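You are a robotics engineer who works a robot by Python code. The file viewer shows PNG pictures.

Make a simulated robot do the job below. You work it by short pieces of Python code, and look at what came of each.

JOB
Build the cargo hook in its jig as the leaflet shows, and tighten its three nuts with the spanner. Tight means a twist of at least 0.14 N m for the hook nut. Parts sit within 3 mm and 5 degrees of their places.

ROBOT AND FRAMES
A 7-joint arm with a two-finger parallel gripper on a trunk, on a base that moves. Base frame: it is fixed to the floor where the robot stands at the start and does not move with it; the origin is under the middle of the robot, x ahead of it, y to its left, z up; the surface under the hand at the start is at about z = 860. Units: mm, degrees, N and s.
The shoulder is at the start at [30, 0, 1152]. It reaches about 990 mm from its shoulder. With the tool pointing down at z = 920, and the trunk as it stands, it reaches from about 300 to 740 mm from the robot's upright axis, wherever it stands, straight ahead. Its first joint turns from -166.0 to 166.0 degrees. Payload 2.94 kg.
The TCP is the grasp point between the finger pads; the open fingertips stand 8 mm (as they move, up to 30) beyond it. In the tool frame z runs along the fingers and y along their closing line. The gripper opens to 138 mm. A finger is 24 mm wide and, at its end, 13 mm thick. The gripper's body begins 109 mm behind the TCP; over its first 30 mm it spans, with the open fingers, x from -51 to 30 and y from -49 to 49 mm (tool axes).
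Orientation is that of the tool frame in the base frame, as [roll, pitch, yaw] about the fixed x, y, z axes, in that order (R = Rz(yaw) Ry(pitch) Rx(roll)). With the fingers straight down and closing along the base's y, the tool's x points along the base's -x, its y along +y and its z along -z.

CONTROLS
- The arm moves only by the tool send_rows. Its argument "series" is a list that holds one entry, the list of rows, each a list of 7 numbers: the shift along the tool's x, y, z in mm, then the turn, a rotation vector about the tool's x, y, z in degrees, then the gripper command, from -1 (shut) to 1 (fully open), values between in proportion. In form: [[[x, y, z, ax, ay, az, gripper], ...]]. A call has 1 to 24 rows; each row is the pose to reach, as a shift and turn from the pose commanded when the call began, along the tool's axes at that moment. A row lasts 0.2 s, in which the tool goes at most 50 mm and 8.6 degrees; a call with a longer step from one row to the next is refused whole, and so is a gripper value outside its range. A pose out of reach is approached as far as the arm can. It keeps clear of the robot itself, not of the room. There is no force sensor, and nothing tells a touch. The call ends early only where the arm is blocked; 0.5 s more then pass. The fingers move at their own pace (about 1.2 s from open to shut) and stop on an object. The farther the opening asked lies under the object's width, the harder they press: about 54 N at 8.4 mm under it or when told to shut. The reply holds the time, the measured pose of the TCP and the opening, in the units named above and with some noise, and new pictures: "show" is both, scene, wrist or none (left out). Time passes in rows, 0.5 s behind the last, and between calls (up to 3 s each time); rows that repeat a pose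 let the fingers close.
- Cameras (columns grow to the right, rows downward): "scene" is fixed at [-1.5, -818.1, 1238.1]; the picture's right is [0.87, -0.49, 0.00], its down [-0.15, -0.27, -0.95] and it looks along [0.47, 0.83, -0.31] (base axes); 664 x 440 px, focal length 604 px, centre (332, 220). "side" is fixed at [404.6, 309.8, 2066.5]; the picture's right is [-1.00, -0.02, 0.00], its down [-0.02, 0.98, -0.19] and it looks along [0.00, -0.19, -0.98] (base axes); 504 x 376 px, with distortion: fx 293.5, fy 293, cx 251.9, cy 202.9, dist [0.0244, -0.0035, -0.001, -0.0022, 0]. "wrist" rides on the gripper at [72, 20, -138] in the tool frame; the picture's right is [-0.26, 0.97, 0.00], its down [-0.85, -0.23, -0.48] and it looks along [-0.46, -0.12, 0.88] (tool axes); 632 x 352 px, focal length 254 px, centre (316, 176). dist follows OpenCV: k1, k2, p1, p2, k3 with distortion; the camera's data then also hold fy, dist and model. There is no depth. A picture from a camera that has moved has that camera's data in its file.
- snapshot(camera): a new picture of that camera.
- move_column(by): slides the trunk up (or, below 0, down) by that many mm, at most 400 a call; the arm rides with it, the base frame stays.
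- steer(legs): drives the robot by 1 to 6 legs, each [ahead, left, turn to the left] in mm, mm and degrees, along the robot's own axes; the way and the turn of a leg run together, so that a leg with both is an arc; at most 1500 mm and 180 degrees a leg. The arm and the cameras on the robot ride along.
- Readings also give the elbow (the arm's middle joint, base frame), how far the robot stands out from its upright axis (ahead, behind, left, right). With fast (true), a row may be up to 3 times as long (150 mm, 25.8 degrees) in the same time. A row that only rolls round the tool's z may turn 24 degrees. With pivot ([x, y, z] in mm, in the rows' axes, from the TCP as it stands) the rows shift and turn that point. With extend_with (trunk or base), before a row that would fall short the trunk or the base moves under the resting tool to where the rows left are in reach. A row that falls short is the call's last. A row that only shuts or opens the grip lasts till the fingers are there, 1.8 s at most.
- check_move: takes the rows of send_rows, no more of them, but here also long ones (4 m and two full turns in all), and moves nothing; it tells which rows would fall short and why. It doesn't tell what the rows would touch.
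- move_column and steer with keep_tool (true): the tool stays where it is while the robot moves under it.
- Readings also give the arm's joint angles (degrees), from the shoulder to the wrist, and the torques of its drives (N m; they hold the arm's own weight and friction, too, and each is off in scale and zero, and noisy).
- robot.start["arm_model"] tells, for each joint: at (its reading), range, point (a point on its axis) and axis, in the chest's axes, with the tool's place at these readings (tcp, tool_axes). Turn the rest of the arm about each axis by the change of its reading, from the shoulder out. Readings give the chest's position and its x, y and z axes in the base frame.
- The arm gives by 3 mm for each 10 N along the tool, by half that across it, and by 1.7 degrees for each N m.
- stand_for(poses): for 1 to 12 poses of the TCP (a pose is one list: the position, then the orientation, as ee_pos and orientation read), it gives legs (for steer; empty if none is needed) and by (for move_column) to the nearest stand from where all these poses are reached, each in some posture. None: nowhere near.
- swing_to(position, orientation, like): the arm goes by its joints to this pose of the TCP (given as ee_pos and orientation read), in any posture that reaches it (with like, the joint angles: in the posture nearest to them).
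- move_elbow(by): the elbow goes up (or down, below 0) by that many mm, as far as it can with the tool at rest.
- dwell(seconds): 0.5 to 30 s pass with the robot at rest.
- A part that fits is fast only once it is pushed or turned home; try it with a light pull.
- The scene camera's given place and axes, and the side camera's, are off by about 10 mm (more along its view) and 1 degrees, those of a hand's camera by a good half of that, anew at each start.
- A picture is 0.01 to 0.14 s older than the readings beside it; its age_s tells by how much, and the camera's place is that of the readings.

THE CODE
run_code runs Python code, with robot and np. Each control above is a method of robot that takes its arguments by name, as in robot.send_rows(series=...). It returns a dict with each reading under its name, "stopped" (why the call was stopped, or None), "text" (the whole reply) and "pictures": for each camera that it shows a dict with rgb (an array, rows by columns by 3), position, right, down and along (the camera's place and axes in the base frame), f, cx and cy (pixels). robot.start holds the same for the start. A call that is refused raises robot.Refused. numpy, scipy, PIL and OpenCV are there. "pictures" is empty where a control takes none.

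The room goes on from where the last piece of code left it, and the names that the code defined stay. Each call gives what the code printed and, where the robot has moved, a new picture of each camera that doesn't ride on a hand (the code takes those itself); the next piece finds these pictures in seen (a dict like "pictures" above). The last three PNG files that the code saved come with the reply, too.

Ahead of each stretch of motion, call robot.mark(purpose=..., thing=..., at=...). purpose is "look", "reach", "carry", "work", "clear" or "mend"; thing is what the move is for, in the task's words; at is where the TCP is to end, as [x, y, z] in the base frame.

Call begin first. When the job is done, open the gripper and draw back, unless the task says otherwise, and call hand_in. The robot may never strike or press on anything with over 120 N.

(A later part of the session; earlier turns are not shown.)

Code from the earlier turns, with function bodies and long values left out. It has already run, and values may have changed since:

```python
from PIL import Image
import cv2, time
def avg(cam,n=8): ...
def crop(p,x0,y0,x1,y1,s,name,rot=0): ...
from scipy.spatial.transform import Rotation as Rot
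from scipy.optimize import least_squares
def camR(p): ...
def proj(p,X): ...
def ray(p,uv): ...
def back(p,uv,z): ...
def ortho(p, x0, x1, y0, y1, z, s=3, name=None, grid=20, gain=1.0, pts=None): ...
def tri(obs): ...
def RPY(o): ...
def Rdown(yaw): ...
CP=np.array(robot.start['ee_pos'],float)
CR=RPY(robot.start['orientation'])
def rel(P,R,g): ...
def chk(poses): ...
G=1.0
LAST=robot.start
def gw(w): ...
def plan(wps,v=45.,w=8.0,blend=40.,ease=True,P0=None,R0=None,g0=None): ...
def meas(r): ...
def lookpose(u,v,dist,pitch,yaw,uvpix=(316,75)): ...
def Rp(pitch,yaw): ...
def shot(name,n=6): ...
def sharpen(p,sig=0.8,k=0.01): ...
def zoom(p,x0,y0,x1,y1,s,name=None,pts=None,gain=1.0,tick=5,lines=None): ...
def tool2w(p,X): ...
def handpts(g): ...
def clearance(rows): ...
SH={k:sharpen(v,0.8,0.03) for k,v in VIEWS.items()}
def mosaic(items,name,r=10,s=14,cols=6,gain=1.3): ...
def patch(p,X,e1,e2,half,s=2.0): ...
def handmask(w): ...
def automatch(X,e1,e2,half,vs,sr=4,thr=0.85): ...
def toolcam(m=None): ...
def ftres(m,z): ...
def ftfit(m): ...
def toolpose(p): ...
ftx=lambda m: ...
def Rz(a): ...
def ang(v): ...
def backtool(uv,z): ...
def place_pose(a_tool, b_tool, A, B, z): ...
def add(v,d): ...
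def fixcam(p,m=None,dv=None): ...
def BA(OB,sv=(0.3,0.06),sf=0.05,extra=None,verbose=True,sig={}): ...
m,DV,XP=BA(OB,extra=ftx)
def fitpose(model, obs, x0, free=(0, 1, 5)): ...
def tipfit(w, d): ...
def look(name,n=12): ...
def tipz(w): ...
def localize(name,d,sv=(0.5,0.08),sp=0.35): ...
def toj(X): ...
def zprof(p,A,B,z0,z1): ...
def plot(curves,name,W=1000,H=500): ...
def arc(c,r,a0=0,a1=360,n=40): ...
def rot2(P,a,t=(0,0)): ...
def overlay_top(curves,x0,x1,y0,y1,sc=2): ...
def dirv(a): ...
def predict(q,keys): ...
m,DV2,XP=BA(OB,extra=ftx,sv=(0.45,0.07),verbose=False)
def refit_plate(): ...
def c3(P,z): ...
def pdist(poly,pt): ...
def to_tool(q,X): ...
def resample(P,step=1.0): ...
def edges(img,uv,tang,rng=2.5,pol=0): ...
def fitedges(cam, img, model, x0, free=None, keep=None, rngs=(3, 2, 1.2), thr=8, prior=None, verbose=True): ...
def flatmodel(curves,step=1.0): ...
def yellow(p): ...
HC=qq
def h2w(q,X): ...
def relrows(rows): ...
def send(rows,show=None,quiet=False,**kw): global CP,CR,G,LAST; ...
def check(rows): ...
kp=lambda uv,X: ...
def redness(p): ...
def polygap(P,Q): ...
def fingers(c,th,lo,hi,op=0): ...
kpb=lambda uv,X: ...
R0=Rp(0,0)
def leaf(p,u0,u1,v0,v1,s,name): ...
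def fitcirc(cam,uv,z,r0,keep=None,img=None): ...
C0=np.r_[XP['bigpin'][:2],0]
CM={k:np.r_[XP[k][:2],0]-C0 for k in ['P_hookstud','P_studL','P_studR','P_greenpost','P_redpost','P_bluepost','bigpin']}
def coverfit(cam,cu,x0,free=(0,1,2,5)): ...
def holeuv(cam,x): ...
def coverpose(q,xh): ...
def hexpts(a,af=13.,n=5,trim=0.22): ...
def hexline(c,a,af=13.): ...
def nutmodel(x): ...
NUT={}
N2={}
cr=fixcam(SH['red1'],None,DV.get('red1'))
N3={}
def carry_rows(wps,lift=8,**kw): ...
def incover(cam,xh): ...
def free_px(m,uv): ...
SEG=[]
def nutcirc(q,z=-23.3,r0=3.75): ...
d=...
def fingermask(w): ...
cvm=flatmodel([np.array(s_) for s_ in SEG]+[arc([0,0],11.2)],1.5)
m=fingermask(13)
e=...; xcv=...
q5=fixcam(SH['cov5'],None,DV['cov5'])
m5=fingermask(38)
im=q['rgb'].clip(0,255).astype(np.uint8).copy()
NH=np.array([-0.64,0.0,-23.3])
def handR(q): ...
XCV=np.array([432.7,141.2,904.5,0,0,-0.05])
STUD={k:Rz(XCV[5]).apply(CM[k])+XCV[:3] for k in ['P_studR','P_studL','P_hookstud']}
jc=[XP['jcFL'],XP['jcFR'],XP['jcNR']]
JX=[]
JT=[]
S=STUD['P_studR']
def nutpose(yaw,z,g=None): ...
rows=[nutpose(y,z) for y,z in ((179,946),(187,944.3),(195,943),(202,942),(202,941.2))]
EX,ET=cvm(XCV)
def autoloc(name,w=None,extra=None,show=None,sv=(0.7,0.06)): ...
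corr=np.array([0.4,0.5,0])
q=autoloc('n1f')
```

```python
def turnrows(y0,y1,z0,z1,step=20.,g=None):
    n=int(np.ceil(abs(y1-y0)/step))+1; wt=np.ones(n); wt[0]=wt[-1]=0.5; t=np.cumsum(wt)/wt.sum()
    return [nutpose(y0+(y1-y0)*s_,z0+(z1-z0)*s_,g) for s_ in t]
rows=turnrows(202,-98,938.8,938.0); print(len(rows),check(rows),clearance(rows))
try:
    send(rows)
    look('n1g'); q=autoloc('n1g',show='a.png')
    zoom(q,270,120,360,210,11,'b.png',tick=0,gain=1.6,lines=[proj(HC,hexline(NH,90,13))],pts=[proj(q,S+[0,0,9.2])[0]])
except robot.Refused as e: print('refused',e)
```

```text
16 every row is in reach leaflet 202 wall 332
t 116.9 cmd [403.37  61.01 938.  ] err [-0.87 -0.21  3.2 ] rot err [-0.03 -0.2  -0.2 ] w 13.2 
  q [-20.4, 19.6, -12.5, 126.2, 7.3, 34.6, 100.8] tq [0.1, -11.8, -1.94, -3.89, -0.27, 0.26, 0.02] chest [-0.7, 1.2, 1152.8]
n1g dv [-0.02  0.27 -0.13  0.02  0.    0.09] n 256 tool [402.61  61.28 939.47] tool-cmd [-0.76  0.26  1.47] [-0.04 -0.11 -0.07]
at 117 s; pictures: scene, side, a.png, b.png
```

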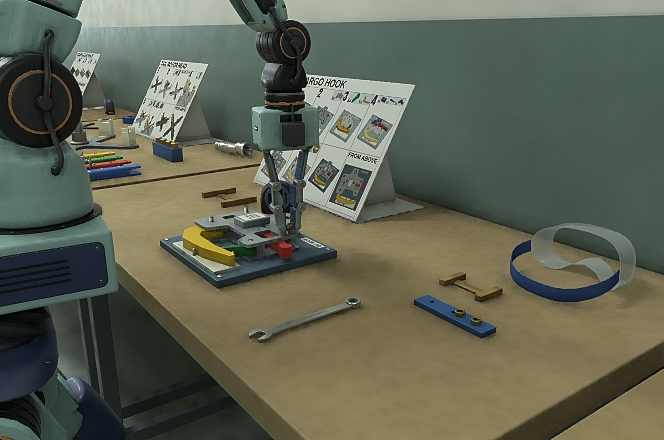

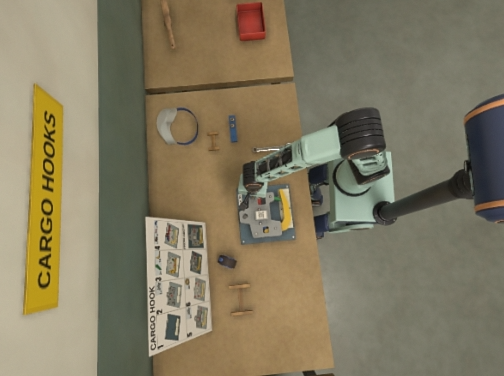

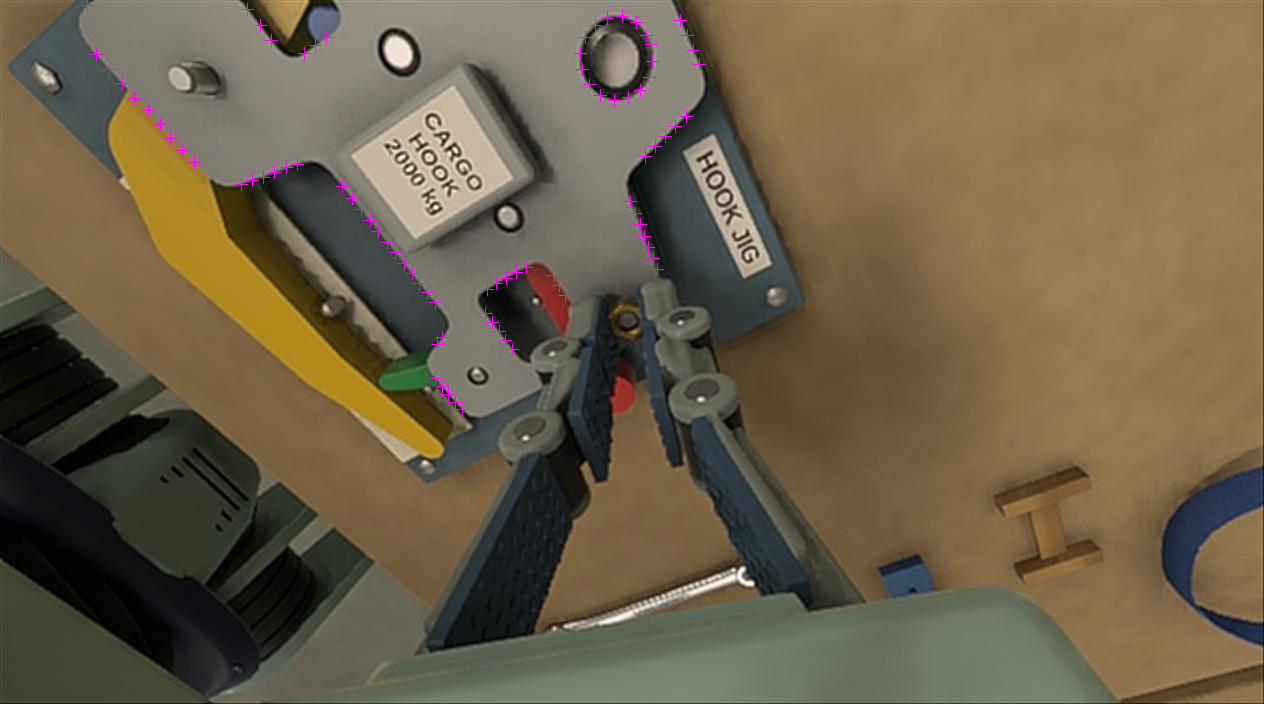

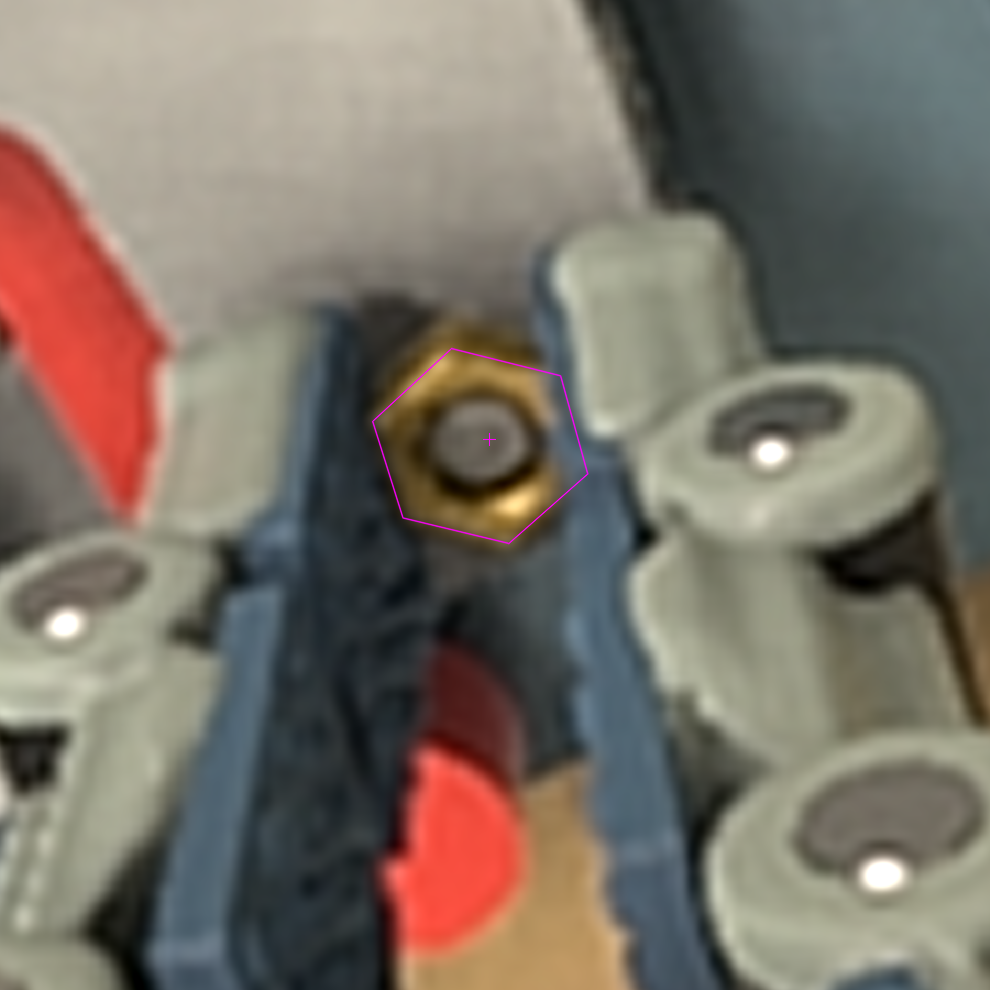

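```python
send(turnrows(-98,-158,938.2,938.9,step=22))
look('n1h'); q=autoloc('n1h')
ZN=940.5-1.25   # TCP height that goes with the nut after one turn
NH=np.array([0,0,-23.3]); corr=np.array([0.45,0.2,0])
def stroke(y0,y1,zn,gw_=10.0,back=360):
    # hand is at yaw y0-back; open, wind back to y0, close, screw down to y1
    yb=y0-back; dz=1.25*(y0-y1)/360
    rows=[(CP,CR,gw(20))]+turnrows(yb,y0,zn-0.3,zn-0.3,step=23.5,g=gw(20))
    rows+=[nutpose(y0,zn-0.3,gw(gw_))]
    send(rows,quiet=True); w=LAST['grip_width']
    send(turnrows(y0,y1,zn-0.3,zn-0.3-dz,step=22,g=gw(gw_))); print('width at grip',w)
    return zn-dz
ZN=stroke(202,-158,ZN)
look('n1i'); q=autoloc('n1i')
tl=[zoom(fixcam(SH[n]),290,135,340,185,12,None,tick=0,gain=1.8,lines=[proj(HC,hexline([0,0,-23.3],90,13))]) for n in ('n1h','n1i')]
Image.fromarray(np.hstack(tl)).save('a.png'); print(ZN)
```

```text
t 118.0 cmd [402.87  61.41 938.9 ] err [-0.87 -0.31  2.1 ] rot err [ 0.3 -0.2 -0.1] w 13.2 
  q [-30.7, 20.7, -24.2, 126.5, 14.9, 35.2, 153.8] tq [0.24, -12.15, -3.03, -4.04, -0.38, 0.21, 0.04] chest [-0.6, 1.3, 1152.7]
n1h dv [-0.4  -0.23 -0.4  -0.02 -0.03  0.05] n 348 tool [401.85  61.1  939.04] tool-cmd [-1.01 -0.31  0.14] [ 0.13 -0.15 -0.03]
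t 126.9 cmd [403.51  61.35 937.7 ] err [-0.21 -0.65  1.2 ] rot err [ 0.07  0.35 -0.2 ] w 13.2 
  q [-31.5, 21.4, -25.2, 125.9, 15.6, 35.8, 153.2] tq [0.31, -12.75, -3.19, -4.86, -0.53, 0.33, -0.01] chest [-0.1, -0.2, 1152.0]
width at grip 13.2
n1i dv [-0.68  0.16 -0.77 -0.02 -0.03  0.05] n 345 tool [402.49  61.32 937.68] tool-cmd [-1.02 -0.03 -0.02] [ 0.02  0.2  -0.08]
938.0
at 127 s; pictures: scene, side, a.png
```

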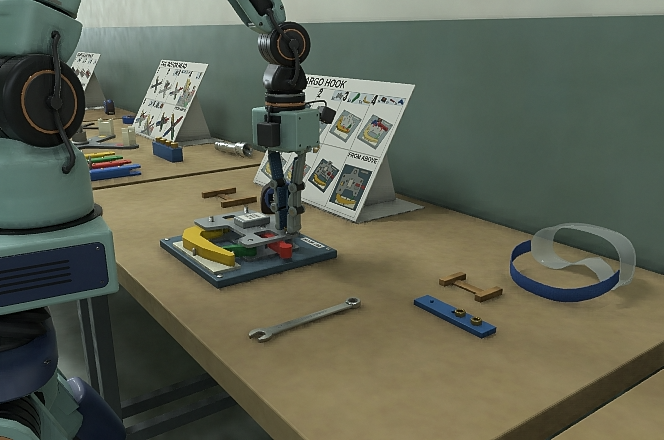

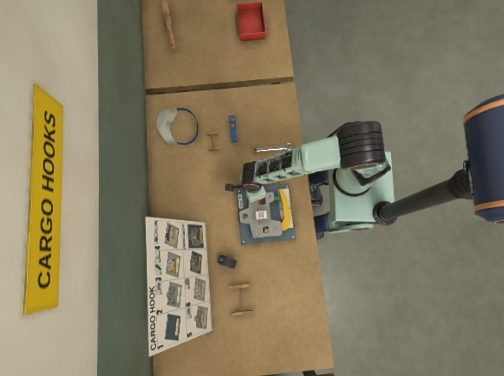

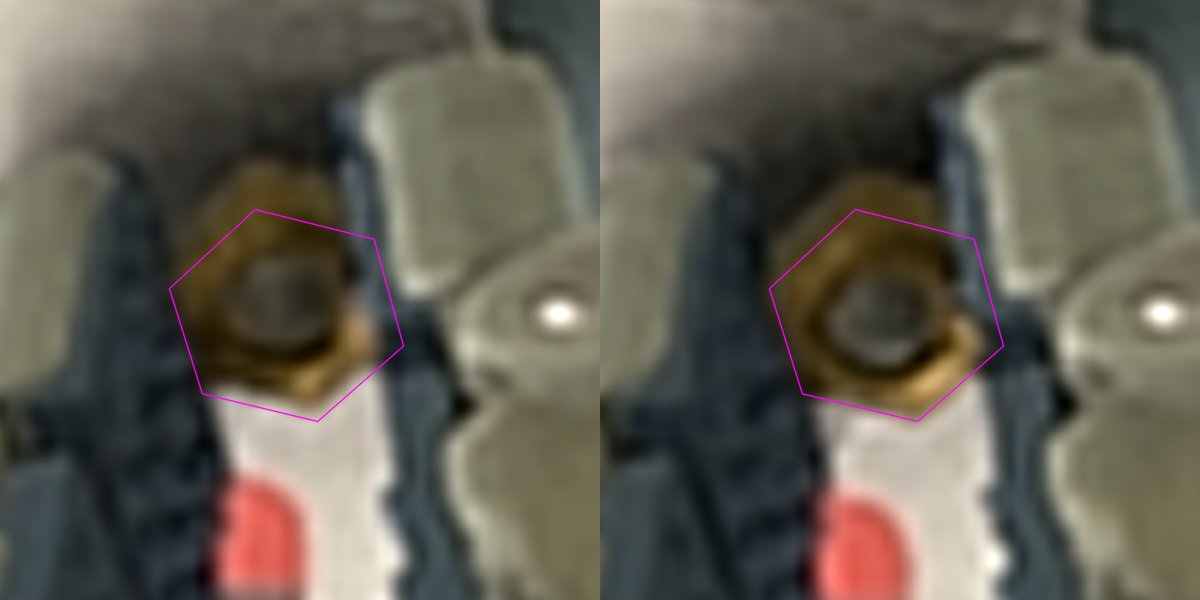

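```python
corr=np.array([0.7,0.2,0])
ZN=stroke(202,-158,ZN)
look('n1j'); q=autoloc('n1j')
ZN=stroke(202,-158,ZN,gw_=11.3)
look('n1k'); q=autoloc('n1k')
tl=[zoom(fixcam(SH[n]),290,135,340,185,12,None,tick=0,gain=2,lines=[proj(HC,hexline([0,0,-23.3],90,13))]) for n in ('n1j','n1k')]
Image.fromarray(np.hstack(tl)).save('a.png'); print(ZN)
```

```text
t 135.6 cmd [403.76  61.35 936.45] err [0.54 0.35 0.85] rot err [ 0.   0.  -0.4] w 13.2 
  q [-31.7, 21.5, -25.4, 126.0, 15.9, 35.5, 153.1] tq [0.43, -13.42, -3.19, -6.35, -0.26, -1.0, 0.03] chest [-0.7, -0.4, 1151.8]
width at grip 13.2
n1j dv [-0.87 -0.36  0.03 -0.01 -0.01  0.06] n 350 tool [402.65  61.3  936.79] tool-cmd [-1.11 -0.05  0.34] [ 0.02  0.03 -0.21]
t 144.3 cmd [403.76  61.35 935.2 ] err [ 0.34 -0.25  0.4 ] rot err [ 0.28  0.11 -0.  ] w 13.2 
  q [-31.6, 21.6, -25.4, 126.1, 16.4, 35.4, 152.2] tq [-0.02, -12.99, -2.92, -6.13, -0.06, -0.76, 0.04] chest [-0.5, -0.4, 1151.7]
width at grip 13.2
n1k dv [-1.18  0.53  0.37 -0.   -0.02  0.07] n 349 tool [402.37  61.35 935.68] tool-cmd [-1.39  0.    0.48] [0.18 0.08 0.06]
935.5
at 144 s; pictures: scene, side, a.png
```

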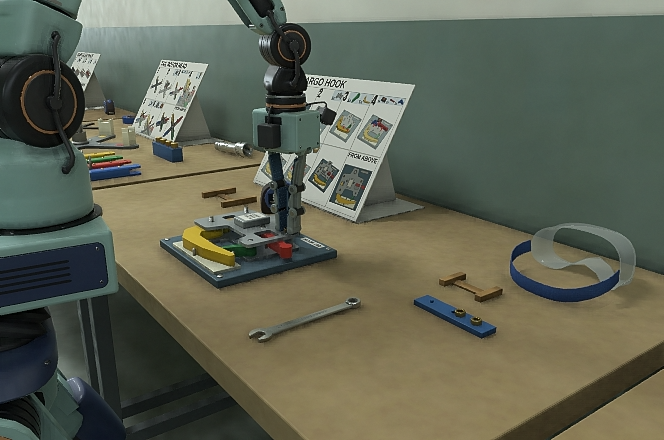

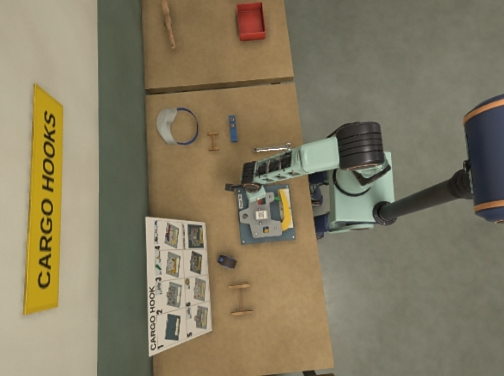

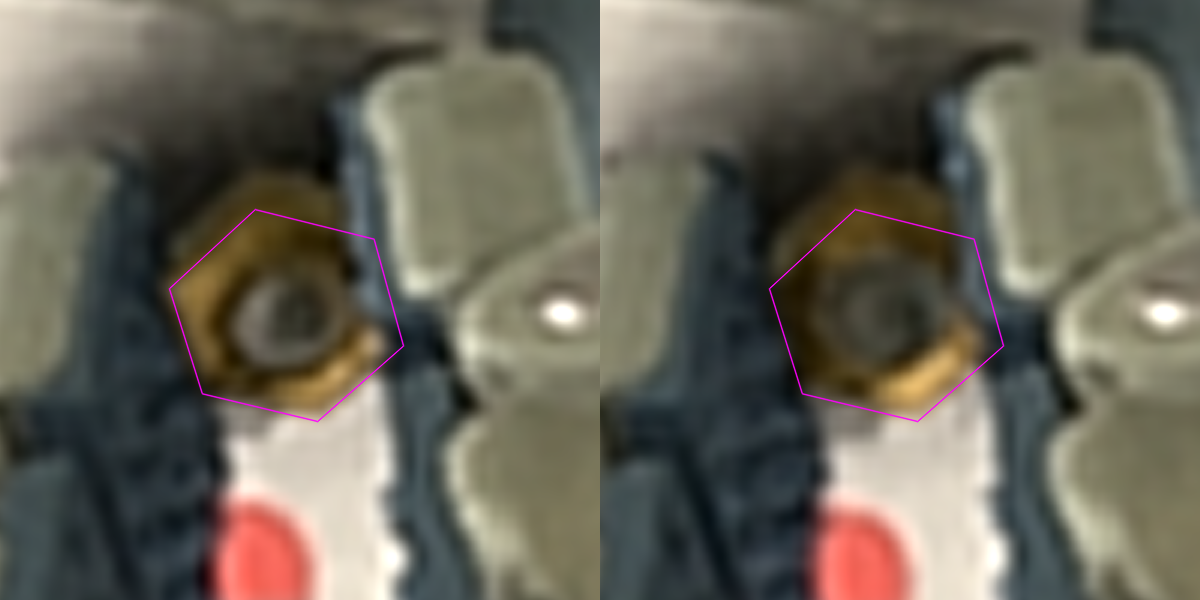

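```python
corr=np.array([0.2,0.1,0])
def windback(yb,y0,zn,gw_):
    rows=[(CP,CR,gw(20))]+turnrows(yb,y0,zn-0.3,zn-0.3,step=23.5,g=gw(20))
    rows+=[nutpose(y0,zn-0.3,gw(gw_))]
    send(rows,quiet=True); print('width at grip',LAST['grip_width'])
def feel(y0,steps,zn,thr=0.115,tag='f'):
    y=y0
    for i,s_ in enumerate(steps):
        z1=zn-1.25*s_/360; n=int(np.ceil(s_/21))
        send([nutpose(y-s_*(j+1)/n,zn-0.3+(z1-zn)*(j+1)/n) for j in range(n)],quiet=True); y-=s_; zn=z1
        P,R=meas(LAST); re=(R*CR.inv()).as_rotvec(degrees=True)[2]; tq=LAST['joint torques']
        print('yaw',y,'zn %.2f'%zn,'tq7',tq[6],'tq',tq[:6],'roterr %.2f'%re,'w',LAST['grip_width'],'zerr %.1f'%(P[2]-CP[2]))
        if tq[6]>thr or LAST['grip_width']>13.55: break
    return y,zn
windback(-158,202,ZN,12.0)
YN,ZN=feel(202,[100,40,40,40,35,35,35,35],ZN)
look('n1l'); q=autoloc('n1l')
zoom(q,290,135,340,185,16,'a.png',tick=0,gain=2,lines=[proj(HC,hexline([0,0,-23.3],90,13))])
```

```text
width at grip 13.2
yaw 102 zn 935.15 tq7 0.05 tq [0.38, -12.5, -0.26, -4.18, -0.45, 0.66] roterr -0.40 w 13.2 zerr 0.9
yaw 62 zn 935.01 tq7 0.06 tq [0.38, -13.01, -0.85, -4.15, -0.43, 0.64] roterr -0.30 w 13.2 zerr 0.9
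yaw 22 zn 934.88 tq7 -0.01 tq [0.63, -13.2, -0.61, -4.43, -0.28, 0.44] roterr -0.10 w 13.2 zerr 0.9
yaw -18 zn 934.74 tq7 0.07 tq [0.29, -12.74, -1.66, -4.11, -0.37, 0.44] roterr 0.00 w 13.2 zerr -0.1
yaw -53 zn 934.61 tq7 -0.01 tq [0.31, -13.12, -2.09, -4.06, -0.35, 0.36] roterr -0.00 w 13.2 zerr -0.1
yaw -88 zn 934.49 tq7 0.07 tq [1.17, -12.84, -2.43, -3.9, -0.48, 0.35] roterr -0.00 w 13.2 zerr -0.1
yaw -123 zn 934.37 tq7 0.04 tq [-0.33, -12.5, -2.2, -4.72, -0.15, -0.04] roterr -0.20 w 13.2 zerr 0.9
yaw -158 zn 934.25 tq7 0.08 tq [-0.21, -12.33, -2.47, -4.95, -0.3, -0.12] roterr -0.20 w 13.2 zerr 1.0
n1l dv [ 0.01  0.34 -0.06 -0.01 -0.01  0.03] n 349 tool [402.31  61.47 934.28] tool-cmd [-0.95  0.23  0.33] [ 0.04 -0.09 -0.1 ]
at 156 s; pictures: scene, side, a.png
```

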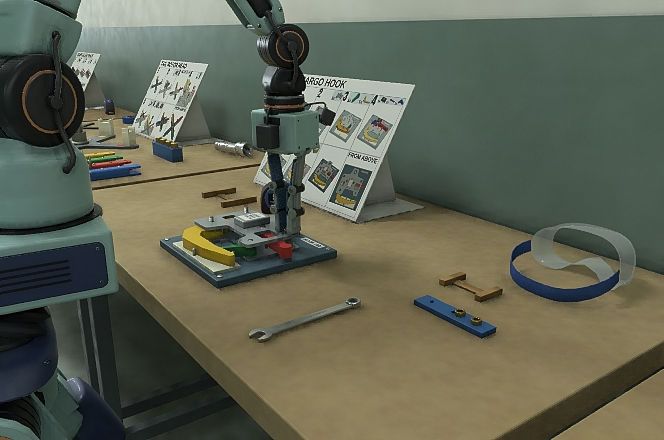

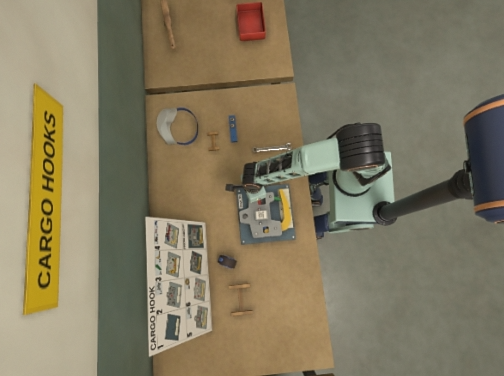

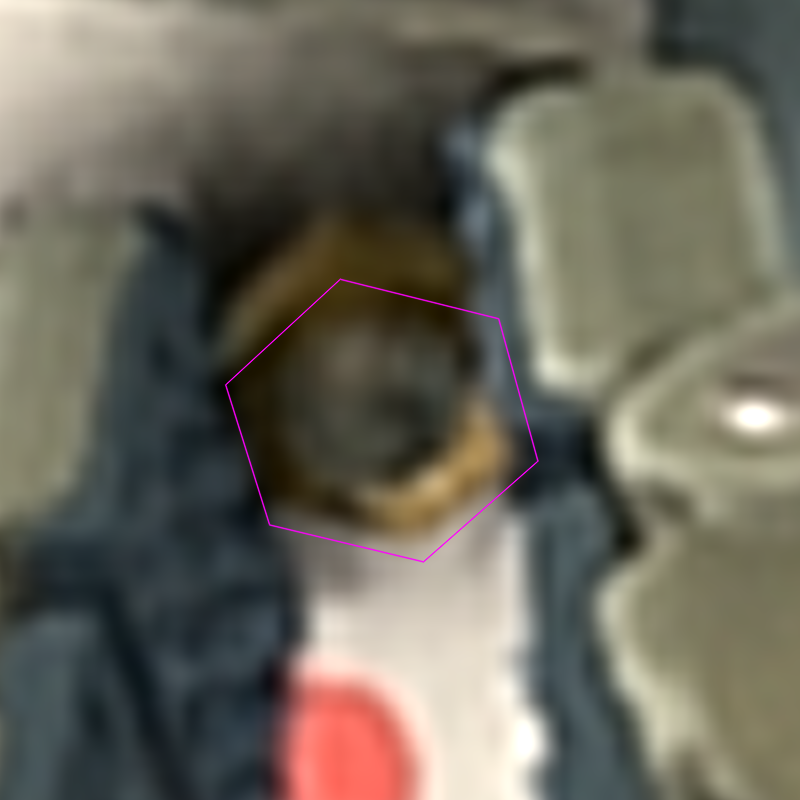

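```python
pc=fixcam(sharpen(avg('scene',24),0.7,0.02))
u=proj(pc,S)[0]; print(u)
L=[(proj(pc,hexline(S+[0,0,6.5],202+90)),(255,0,255)),(proj(pc,hexline(S,202+90)),(0,255,0))]
a=zoom(pc,u[0]-20,u[1]-22,u[0]+20,u[1]+12,16,None,tick=0,gain=1.3); b=zoom(pc,u[0]-20,u[1]-22,u[0]+20,u[1]+12,16,None,tick=0,gain=1.3,lines=L)
Image.fromarray(np.hstack([a,b])).save('a.png')
tl=[zoom(fixcam(SH[n]),298,143,330,175,12,None,tick=0,gain=2.2,lines=[proj(HC,hexline([0,0,-23.3],90,13))]) for n in ('n1f','n1h','n1i','n1j','n1k','n1l')]
Image.fromarray(np.vstack([np.hstack(tl[:3]),np.hstack(tl[3:])])).save('b.png')
```

```text
[287.91 232.14]
at 156 s; pictures: a.png, b.png
```

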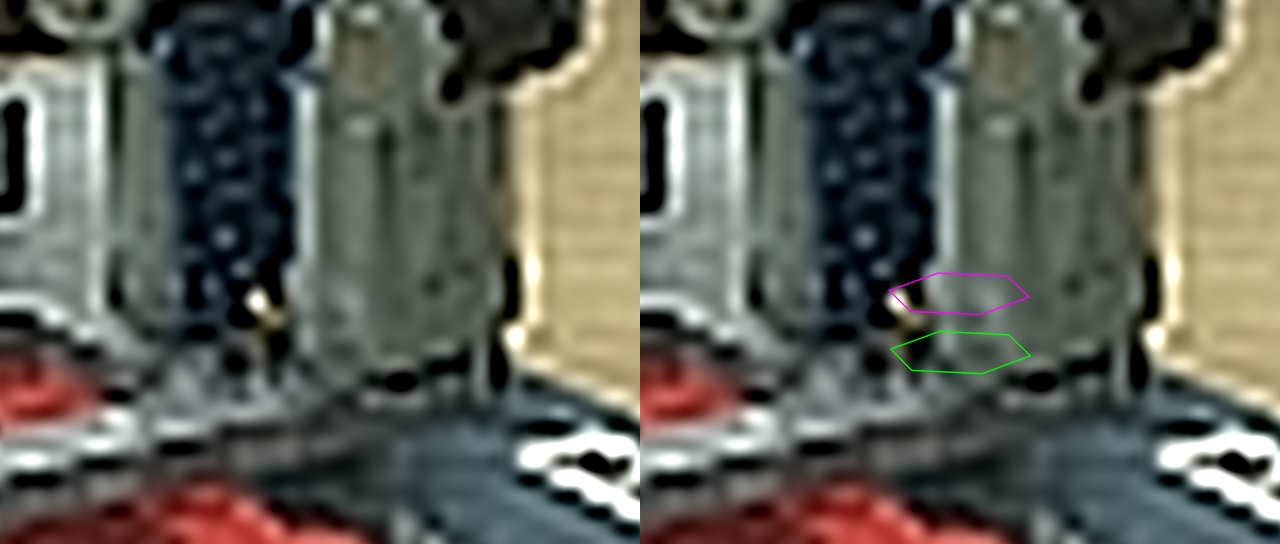

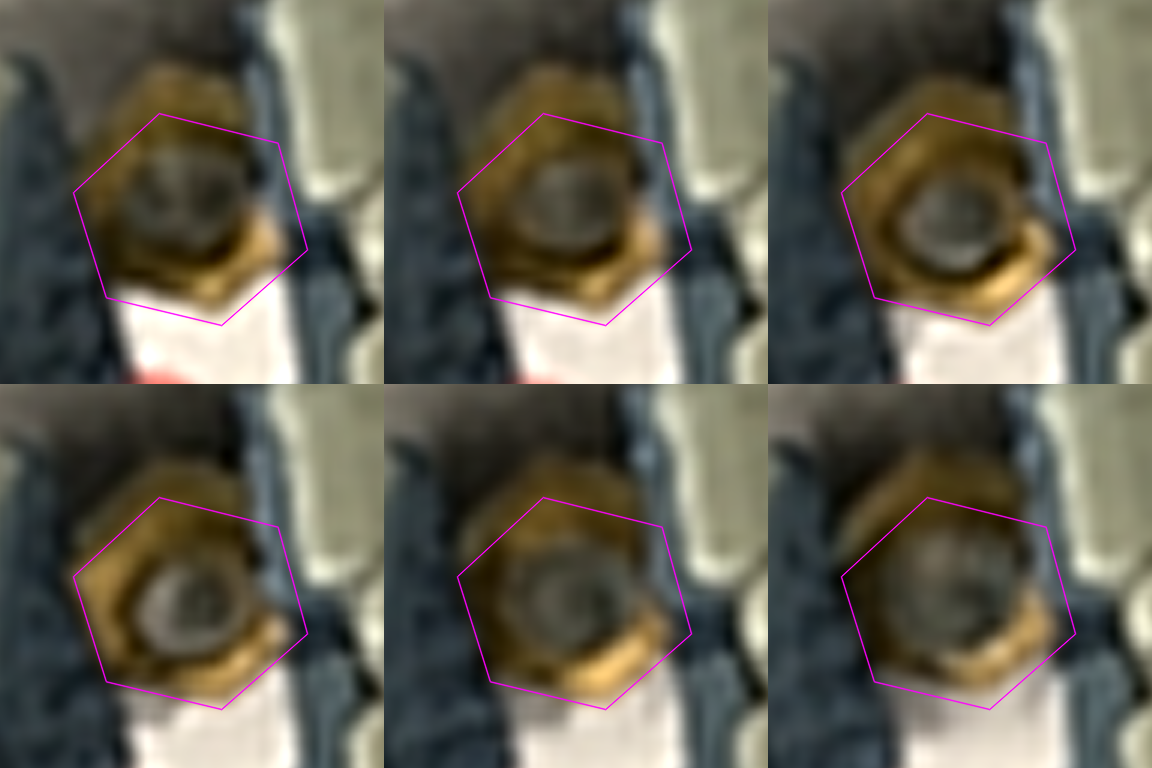

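```python
rows=[(CP,CR,gw(20))]+turnrows(-158,82,ZN-0.3,ZN-0.3,step=23.5,g=gw(20))
send(rows)
look('n1m'); q=autoloc('n1m')
pc=fixcam(sharpen(avg('scene',24),0.7,0.02))
L=[(proj(pc,hexline(S+[0,0,6.5],82+90)),(255,0,255)),(proj(pc,hexline(S,82+90)),(0,255,0))]
a=zoom(pc,u[0]-20,u[1]-22,u[0]+20,u[1]+12,16,None,tick=0,gain=1.3); b=zoom(pc,u[0]-20,u[1]-22,u[0]+20,u[1]+12,16,None,tick=0,gain=1.3,lines=L)
Image.fromarray(np.hstack([a,b])).save('a.png')
L=[(proj(q,hexline(S+[0,0,6.5],82+90)),(255,0,255)),(proj(q,hexline(S,82+90)),(0,255,0)),(proj(q,c3(arc(S,3.2),S[2]+9.2)),(0,255,255))]
a=zoom(q,294,140,334,180,16,None,tick=0,gain=1.8); b=zoom(q,294,140,334,180,16,None,tick=0,gain=1.8,lines=L)
Image.fromarray(np.hstack([a,b])).save('b.png')
```

```text
t 159.2 cmd [403.26  61.25 933.95] err [-0.46 -0.35  1.25] rot err [-0.28  0.14  0.1 ] w 20.2 
  q [16.3, 22.4, 29.1, 126.1, -18.9, 35.7, -55.6] tq [0.04, -11.96, 1.19, -5.31, -0.03, 0.03, 0.03] chest [-0.3, -0.5, 1152.1]
n1m dv [ 0.19  0.07  0.12 -0.02  0.01 -0.06] n 325 tool [402.89  61.01 934.68] tool-cmd [-0.37 -0.24  0.73] [-0.18  0.08  0.02]
at 159 s; pictures: scene, side, a.png, b.png
```

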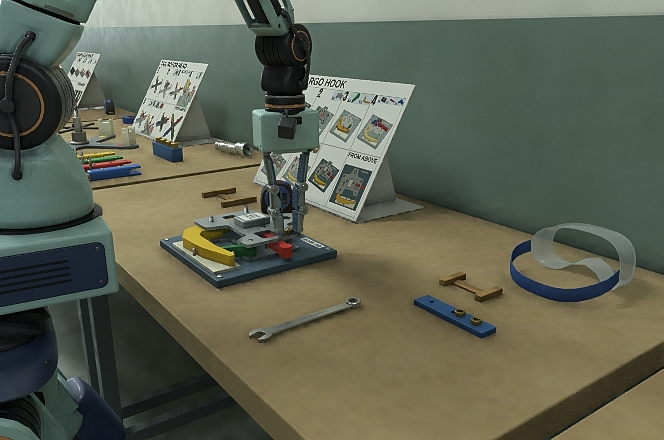

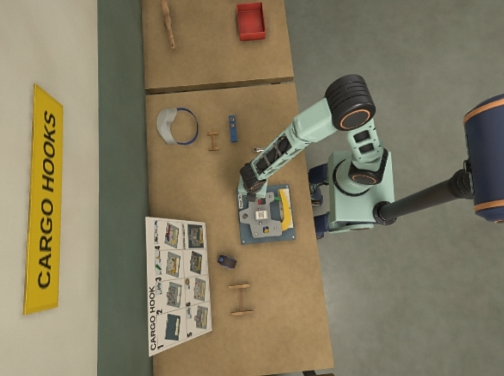

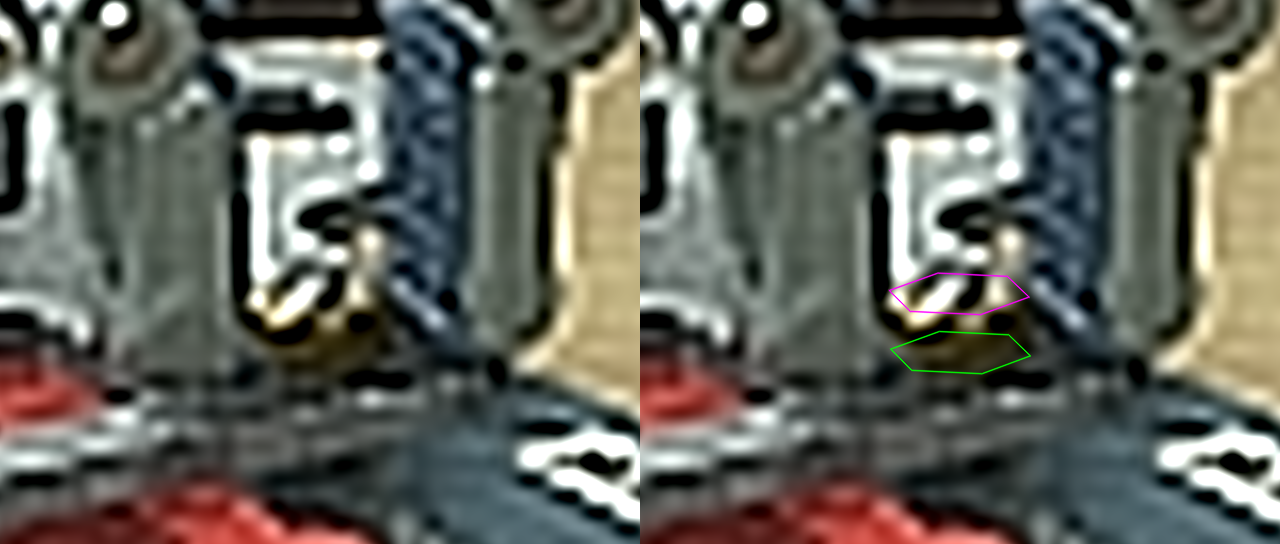

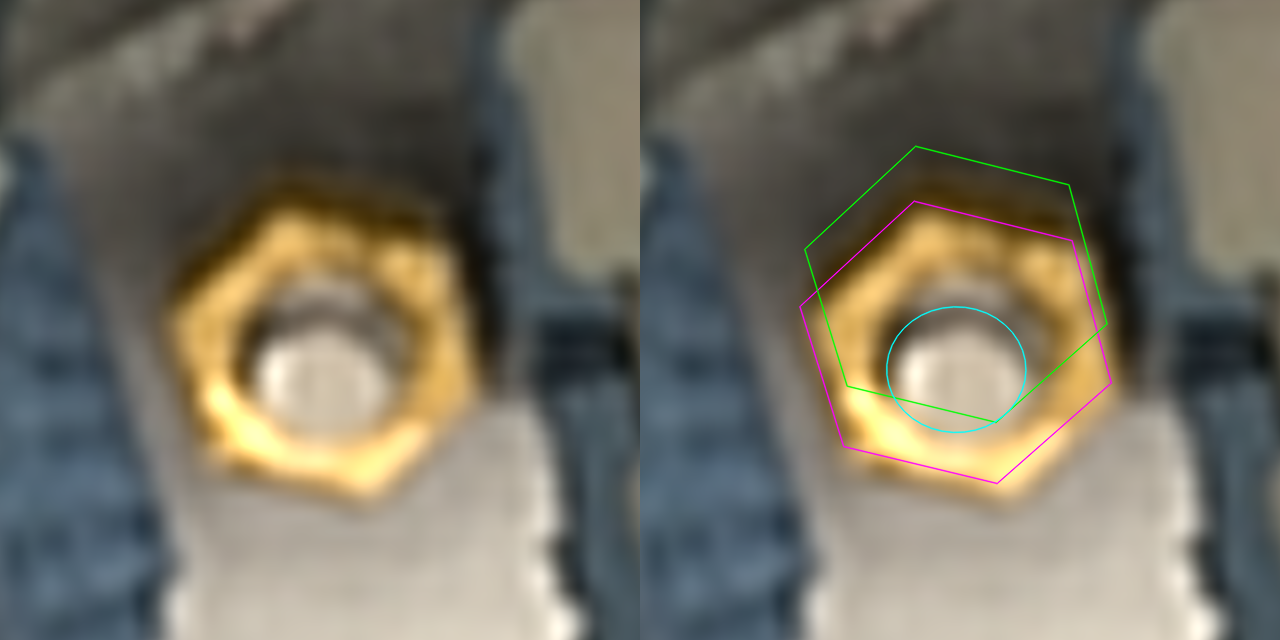

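```python
send([nutpose(82,ZN-0.3,gw(12.0))],quiet=True); print(LAST['grip_width'],LAST['joint torques'])
YN,ZN=feel(82,[30]*8,ZN,thr=0.105)
look('n1n'); q=autoloc('n1n')
zoom(q,290,135,340,185,16,'a.png',tick=0,gain=2,lines=[proj(HC,hexline([0,0,-23.3],90,13))])
```

```text
13.0 [-0.47, -12.84, 0.95, -4.99, 0.03, -0.07, 0.07]
yaw 52 zn 934.15 tq7 0.12 tq [-0.69, -13.04, 0.19, -5.02, 0.16, 0.09] roterr -0.00 w 15.2 zerr 1.3
n1n dv [-0.62 -0.01 -0.25 -0.02 -0.01  0.06] n 334 tool [402.19  60.87 934.66] tool-cmd [-1.07 -0.37  0.81] [-0.11  0.12  0.08]
at 161 s; pictures: scene, side, a.png
```

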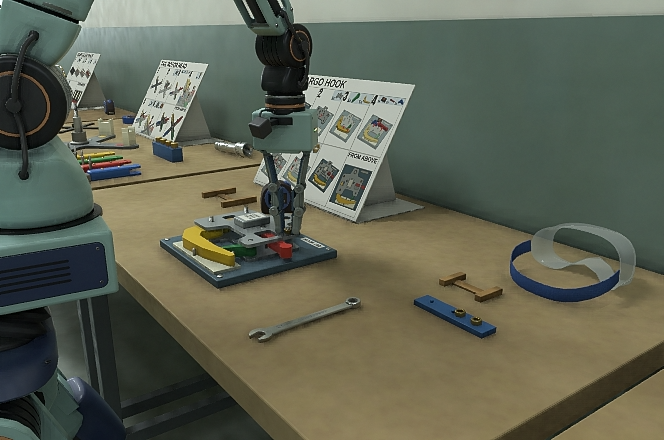

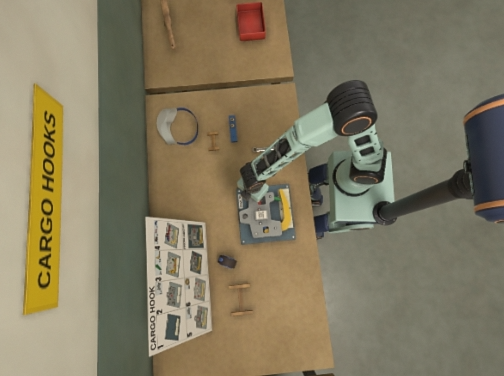

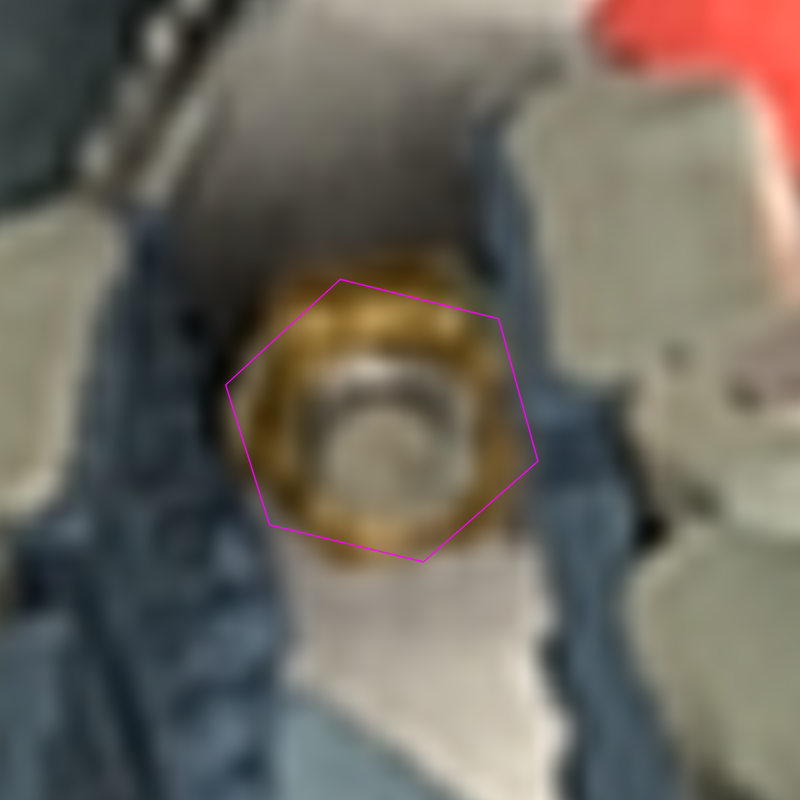

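```python
qa=fixcam(SH['n1a']); qb=fixcam(SH['n1b'])
def shifted(c,dxy):
    c=dict(c); c['position']=np.array(c['position'])+np.r_[dxy,0]; return c
qa2=shifted(qa,NUT['nut2'][:2]-N2['nut2'][:2]); qb2=shifted(qb,NUT['nut2'][:2]-N3['nut2'][:2])
X,res=tri([(cr,(414.8,85.3)),(qa2,(280.3,128.2)),(qb2,(272.8,136.3))]); print(X,res,X[:2]-NUT['nut2'][:2])
Xs,res=tri([(cr,(414.8,85.3)),(qb2,(272.8,136.3)),(pc,(452.0-0.7+0.6,310.0+0.3))]); print(Xs,res)
v=X[:2]-NUT['nut2'][:2]; print('along',v@dirv(36.2)[:2],'across',v@dirv(126.2)[:2])
mosaic([(c,proj(c,X)[0],'peg',[proj(c,c3(arc(X,2.0),X[2])),(proj(c,c3(arc(X,2.0),867.5)),(0,255,0))]) for c in (cr,qa2,qb2,pc)],'a.png',r=10,s=16,cols=4,gain=1.8)
```

```text
[ 496.77 -253.8   870.02] [[0.0, -0.0], [0.0, -0.3], [-0.0, 0.3]] [-2.44 10.72]
[ 496.13 -253.62  870.79] [[-0.5, 0.2], [0.7, 0.4], [0.5, -0.0]]
along 4.365576066021847 across 10.088418490200775
at 161 s; pictures: a.png
```

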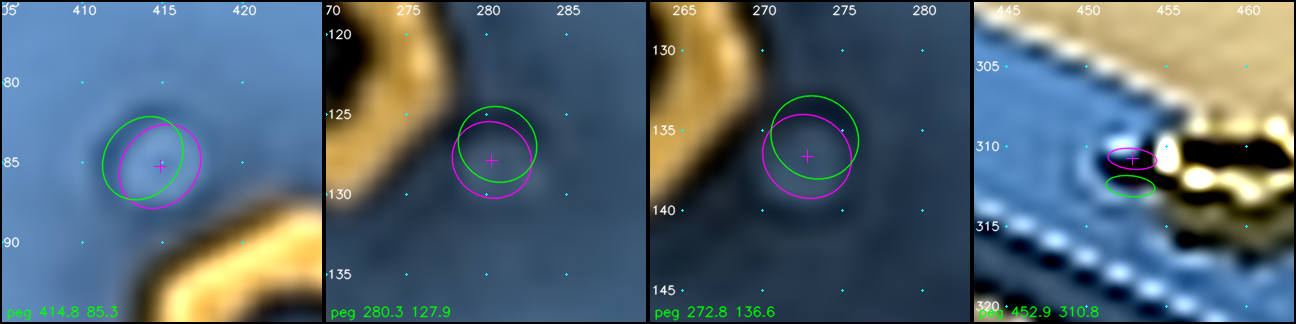

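```python
robot.mark(purpose='clear',thing='first nut',at=[403,61,955])
send([(CP,CR,gw(21))],quiet=True)
RH=Rp(0,126.2); T2=NUT['nut2'][:2]+0.5*dirv(36.2)[:2]
PH=np.r_[T2+[0.2,0.8],913.]
rows=plan([(CP+[0,0,22],Rp(0,54),gw(23)),([430,-30,958],Rp(0,76),gw(24)),(PH+[-6,18,18],Rp(0,122),gw(23)),(PH,RH,gw(23))],v=42,w=8.2,blend=12)
print(len(rows),[r_[0].round(0).tolist() for r_ in rows],check(rows))
robot.mark(purpose='reach',thing='second nut',at=[499,-264,897])
send(rows)
q=look('n2a')
def fitnuts(q,keys):
    out={}
    for k in keys:
        best=None
        x,e=fitedges(q,q['rgb'],nutmodel,[*NUT[k][:3],36.2,13.2],free=(0,1),rngs=(2.5,1.5,0.8),verbose=False); out[k]=x
        print(k,np.round(x[:2]-NUT[k][:2],2),'rel tool',(x[:3]-q['tP']).round(2),'hand',handR(q).inv().apply(x[:3]-q['tP']).round(2))
    mosaic([(q,proj(q,out[k][:3])[0],k,[proj(q,hexline(out[k],36.2,13))]) for k in keys],'b.png',r=22,s=10,cols=len(keys),gain=1.6)
    return out
NF=fitnuts(q,['nut2','nut3']); print(q['tP']-CP)
```

```text
11 [[404.0, 60.0, 952.0], [412.0, 31.0, 957.0], [422.0, -1.0, 957.0], [431.0, -34.0, 957.0], [442.0, -70.0, 953.0], [453.0, -106.0, 948.0], [463.0, -142.0, 944.0], [474.0, -179.0, 939.0], [485.0, -215.0, 935.0], [495.0, -250.0, 926.0], [500.0, -263.0, 913.0]] every row is in reach
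t 163.9 cmd [ 499.81 -263.42  913.  ] err [ 0.29 -1.48  0.5 ] rot err [ 0.24  0.18 -0.  ] w 23.4 
  q [50.6, 45.1, 30.3, 92.2, -27.3, 50.5, -136.0] tq [-0.23, -19.28, 2.89, -5.87, -0.03, 0.0, 0.09] chest [-0.3, -0.4, 1152.1]
nut2 [0.17 0.82] rel tool [ -0.39   0.82 -39.07] hand [  0.73  -0.16 -39.07]
nut3 [0.1  0.81] rel tool [  1.72 -28.01 -39.24] hand [-23.79  15.16 -39.14]
[-0.05 -1.09  0.12]
at 164 s; pictures: scene, side, b.png
```

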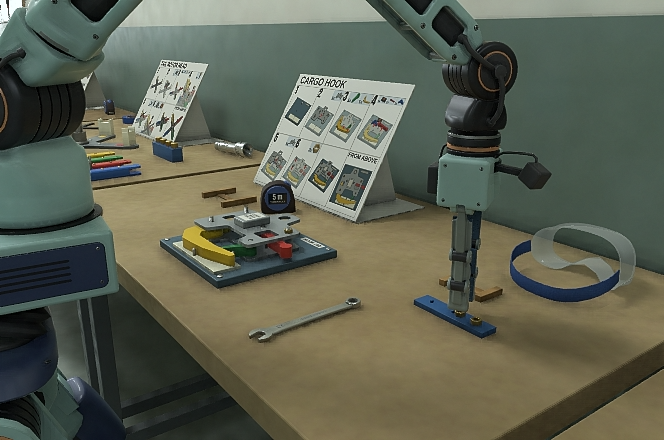

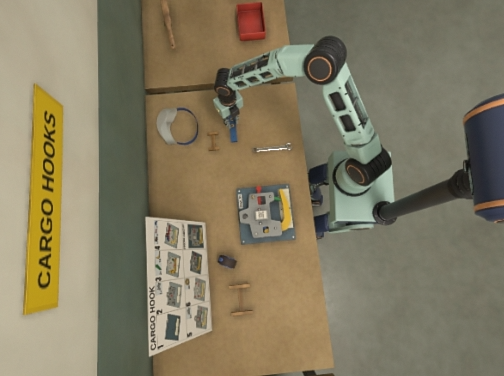

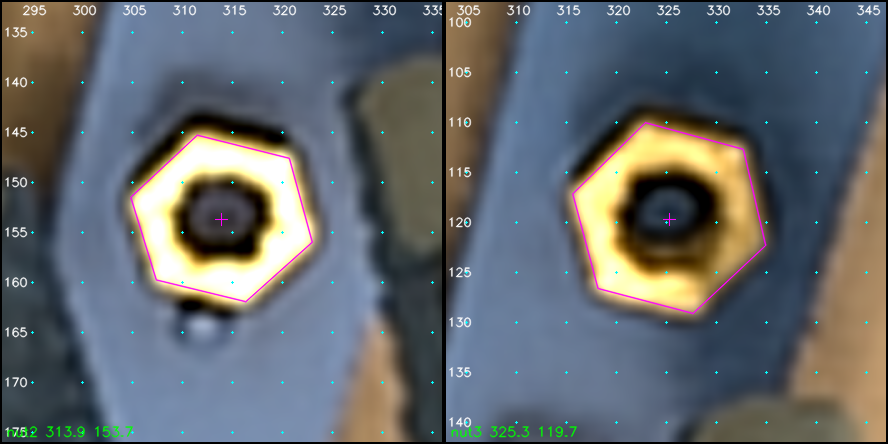

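```python
P1=CP+Rz(126.2).apply([0.45,-0.6,0]); P1[2]=896.8
send(plan([(P1,RH,gw(20))],v=8)+[(P1,RH,gw(7.5))])
q=look('n2b'); xn,un=nutcirc(q); print(xn)
zoom(q,285,130,345,190,14,'a.png',tick=0,gain=1.4,lines=[proj(HC,hexline([xn[0],xn[1],-23.3],90,13)),proj(HC,c3(arc(xn,xn[2]),-23.3))])
```

```text
t 165.7 cmd [ 500.02 -262.71  896.8 ] err [ 0.78 -2.09  3.2 ] rot err [ 0.22  0.04 -0.  ] w 13.3 
  q [50.0, 46.4, 29.5, 92.5, -28.1, 48.8, -135.3] tq [-0.06, -19.55, 2.99, -5.82, 0.1, 0.07, -0.01] chest [-0.3, -0.5, 1152.1]
[ 0.25 -0.11  4.13]
at 166 s; pictures: scene, side, a.png
```

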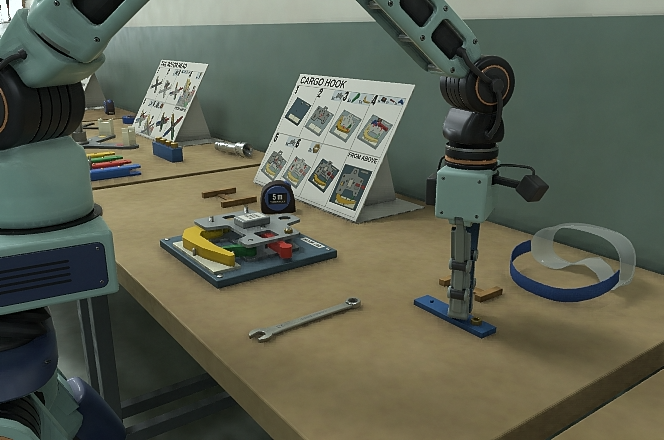

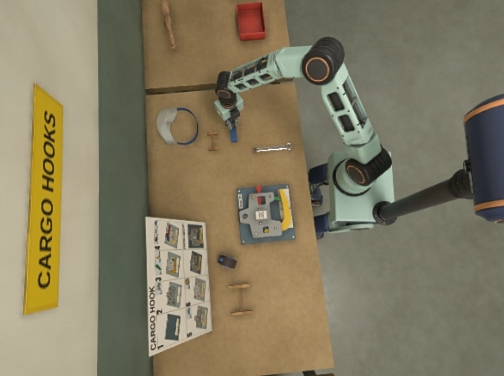

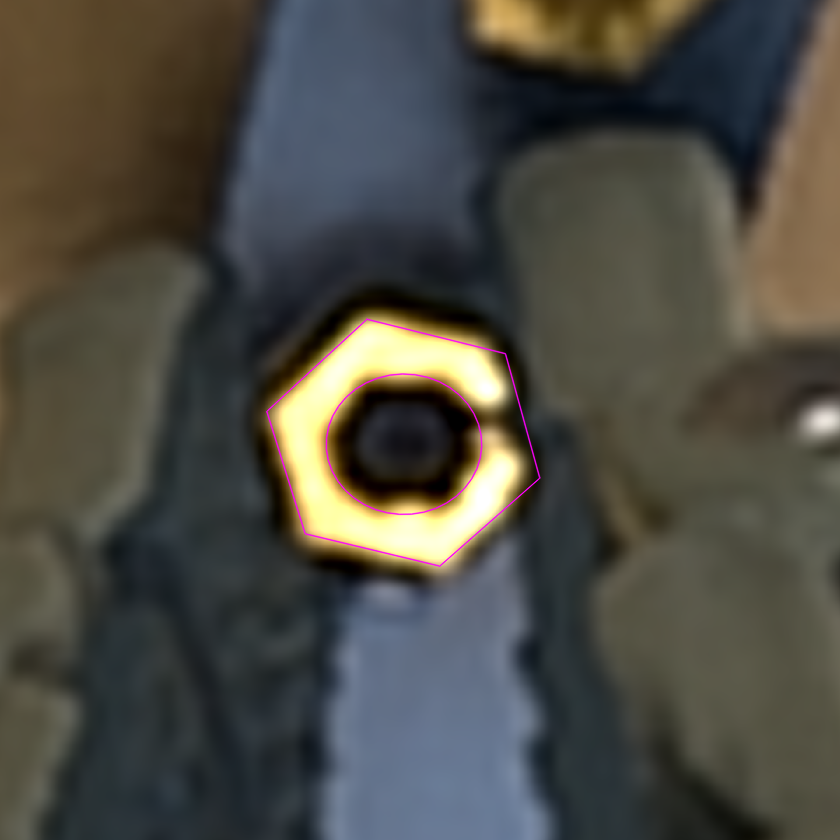

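```python
print(q['tP'],q['tP']-CP); zn_h=874.0-q['tP'][2]
xn,un=nutcirc(q,z=zn_h); NH=np.array([xn[0],xn[1],zn_h]); print('NH',NH)
S=STUD['P_studL']; corr=np.array([0.3,0.5,0]); Y0=220.
PH,RH,_=nutpose(Y0,904.5+9.2+6.5-zn_h+3.0)
rows=carry_rows([(CP+[0,0,28],Rp(0,129),G),([455,-60,965],Rp(0,168),G),(PH+[3,-14,16],Rp(0,Y0-4),G),(PH,RH,G)],v=42,w=8.2,blend=20)
print(len(rows),[r_[0].round(0).tolist() for r_ in rows],check(rows),clearance(rows))
robot.mark(purpose='carry',thing='second nut',at=[386,210,941])
send(rows)
look('n2c'); q=autoloc('n2c',show='a.png')
xn2,un=nutcirc(q,z=zn_h); print(xn2)
print('nut bottom',q['tP']+handR(q).apply(NH+[0,0,-6.5]),'stud',S+[0,0,9.2])
zoom(q,285,130,345,190,14,'b.png',tick=0,gain=1.4,lines=[proj(HC,hexline(NH,90,13))],pts=[proj(q,S+[0,0,9.2])[0]])
```

```text
[ 499.82 -263.58  898.34] [-0.21 -0.87  1.54]
NH [  0.73  -0.26 -24.34]
15 [[500.0, -263.0, 905.0], [500.0, -261.0, 923.0], [492.0, -225.0, 932.0], [483.0, -186.0, 940.0], [475.0, -148.0, 948.0], [466.0, -110.0, 955.0], [458.0, -72.0, 963.0], [448.0, -33.0, 965.0], [439.0, 5.0, 965.0], [429.0, 44.0, 964.0], [419.0, 83.0, 964.0], [410.0, 121.0, 964.0], [400.0, 160.0, 964.0], [391.0, 197.0, 961.0], [388.0, 211.0, 948.0]] every row is in reach leaflet 188 wall 300
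t 169.2 cmd [387.55 210.99 947.54] err [-0.15 -0.69  0.06] rot err [-0.22 -0.05  0.1 ] w 13.3 
  q [16.4, 36.0, 58.0, 118.8, -41.8, 48.6, -153.6] tq [0.05, -12.96, 4.08, -4.74, 0.08, -0.07, 0.04] chest [-0.4, -0.4, 1152.0]
n2c dv [ 0.23  0.06 -0.33  0.01 -0.    0.01] n 292 tool [387.31 210.55 947.37] tool-cmd [-0.25 -0.44 -0.17] [-0.14 -0.02  0.04]
[-0.93  0.4   3.29]
nut bottom [386.59 210.2  916.53] stud [386.52 210.22 913.7 ]
at 169 s; pictures: scene, side, a.png, b.png
```

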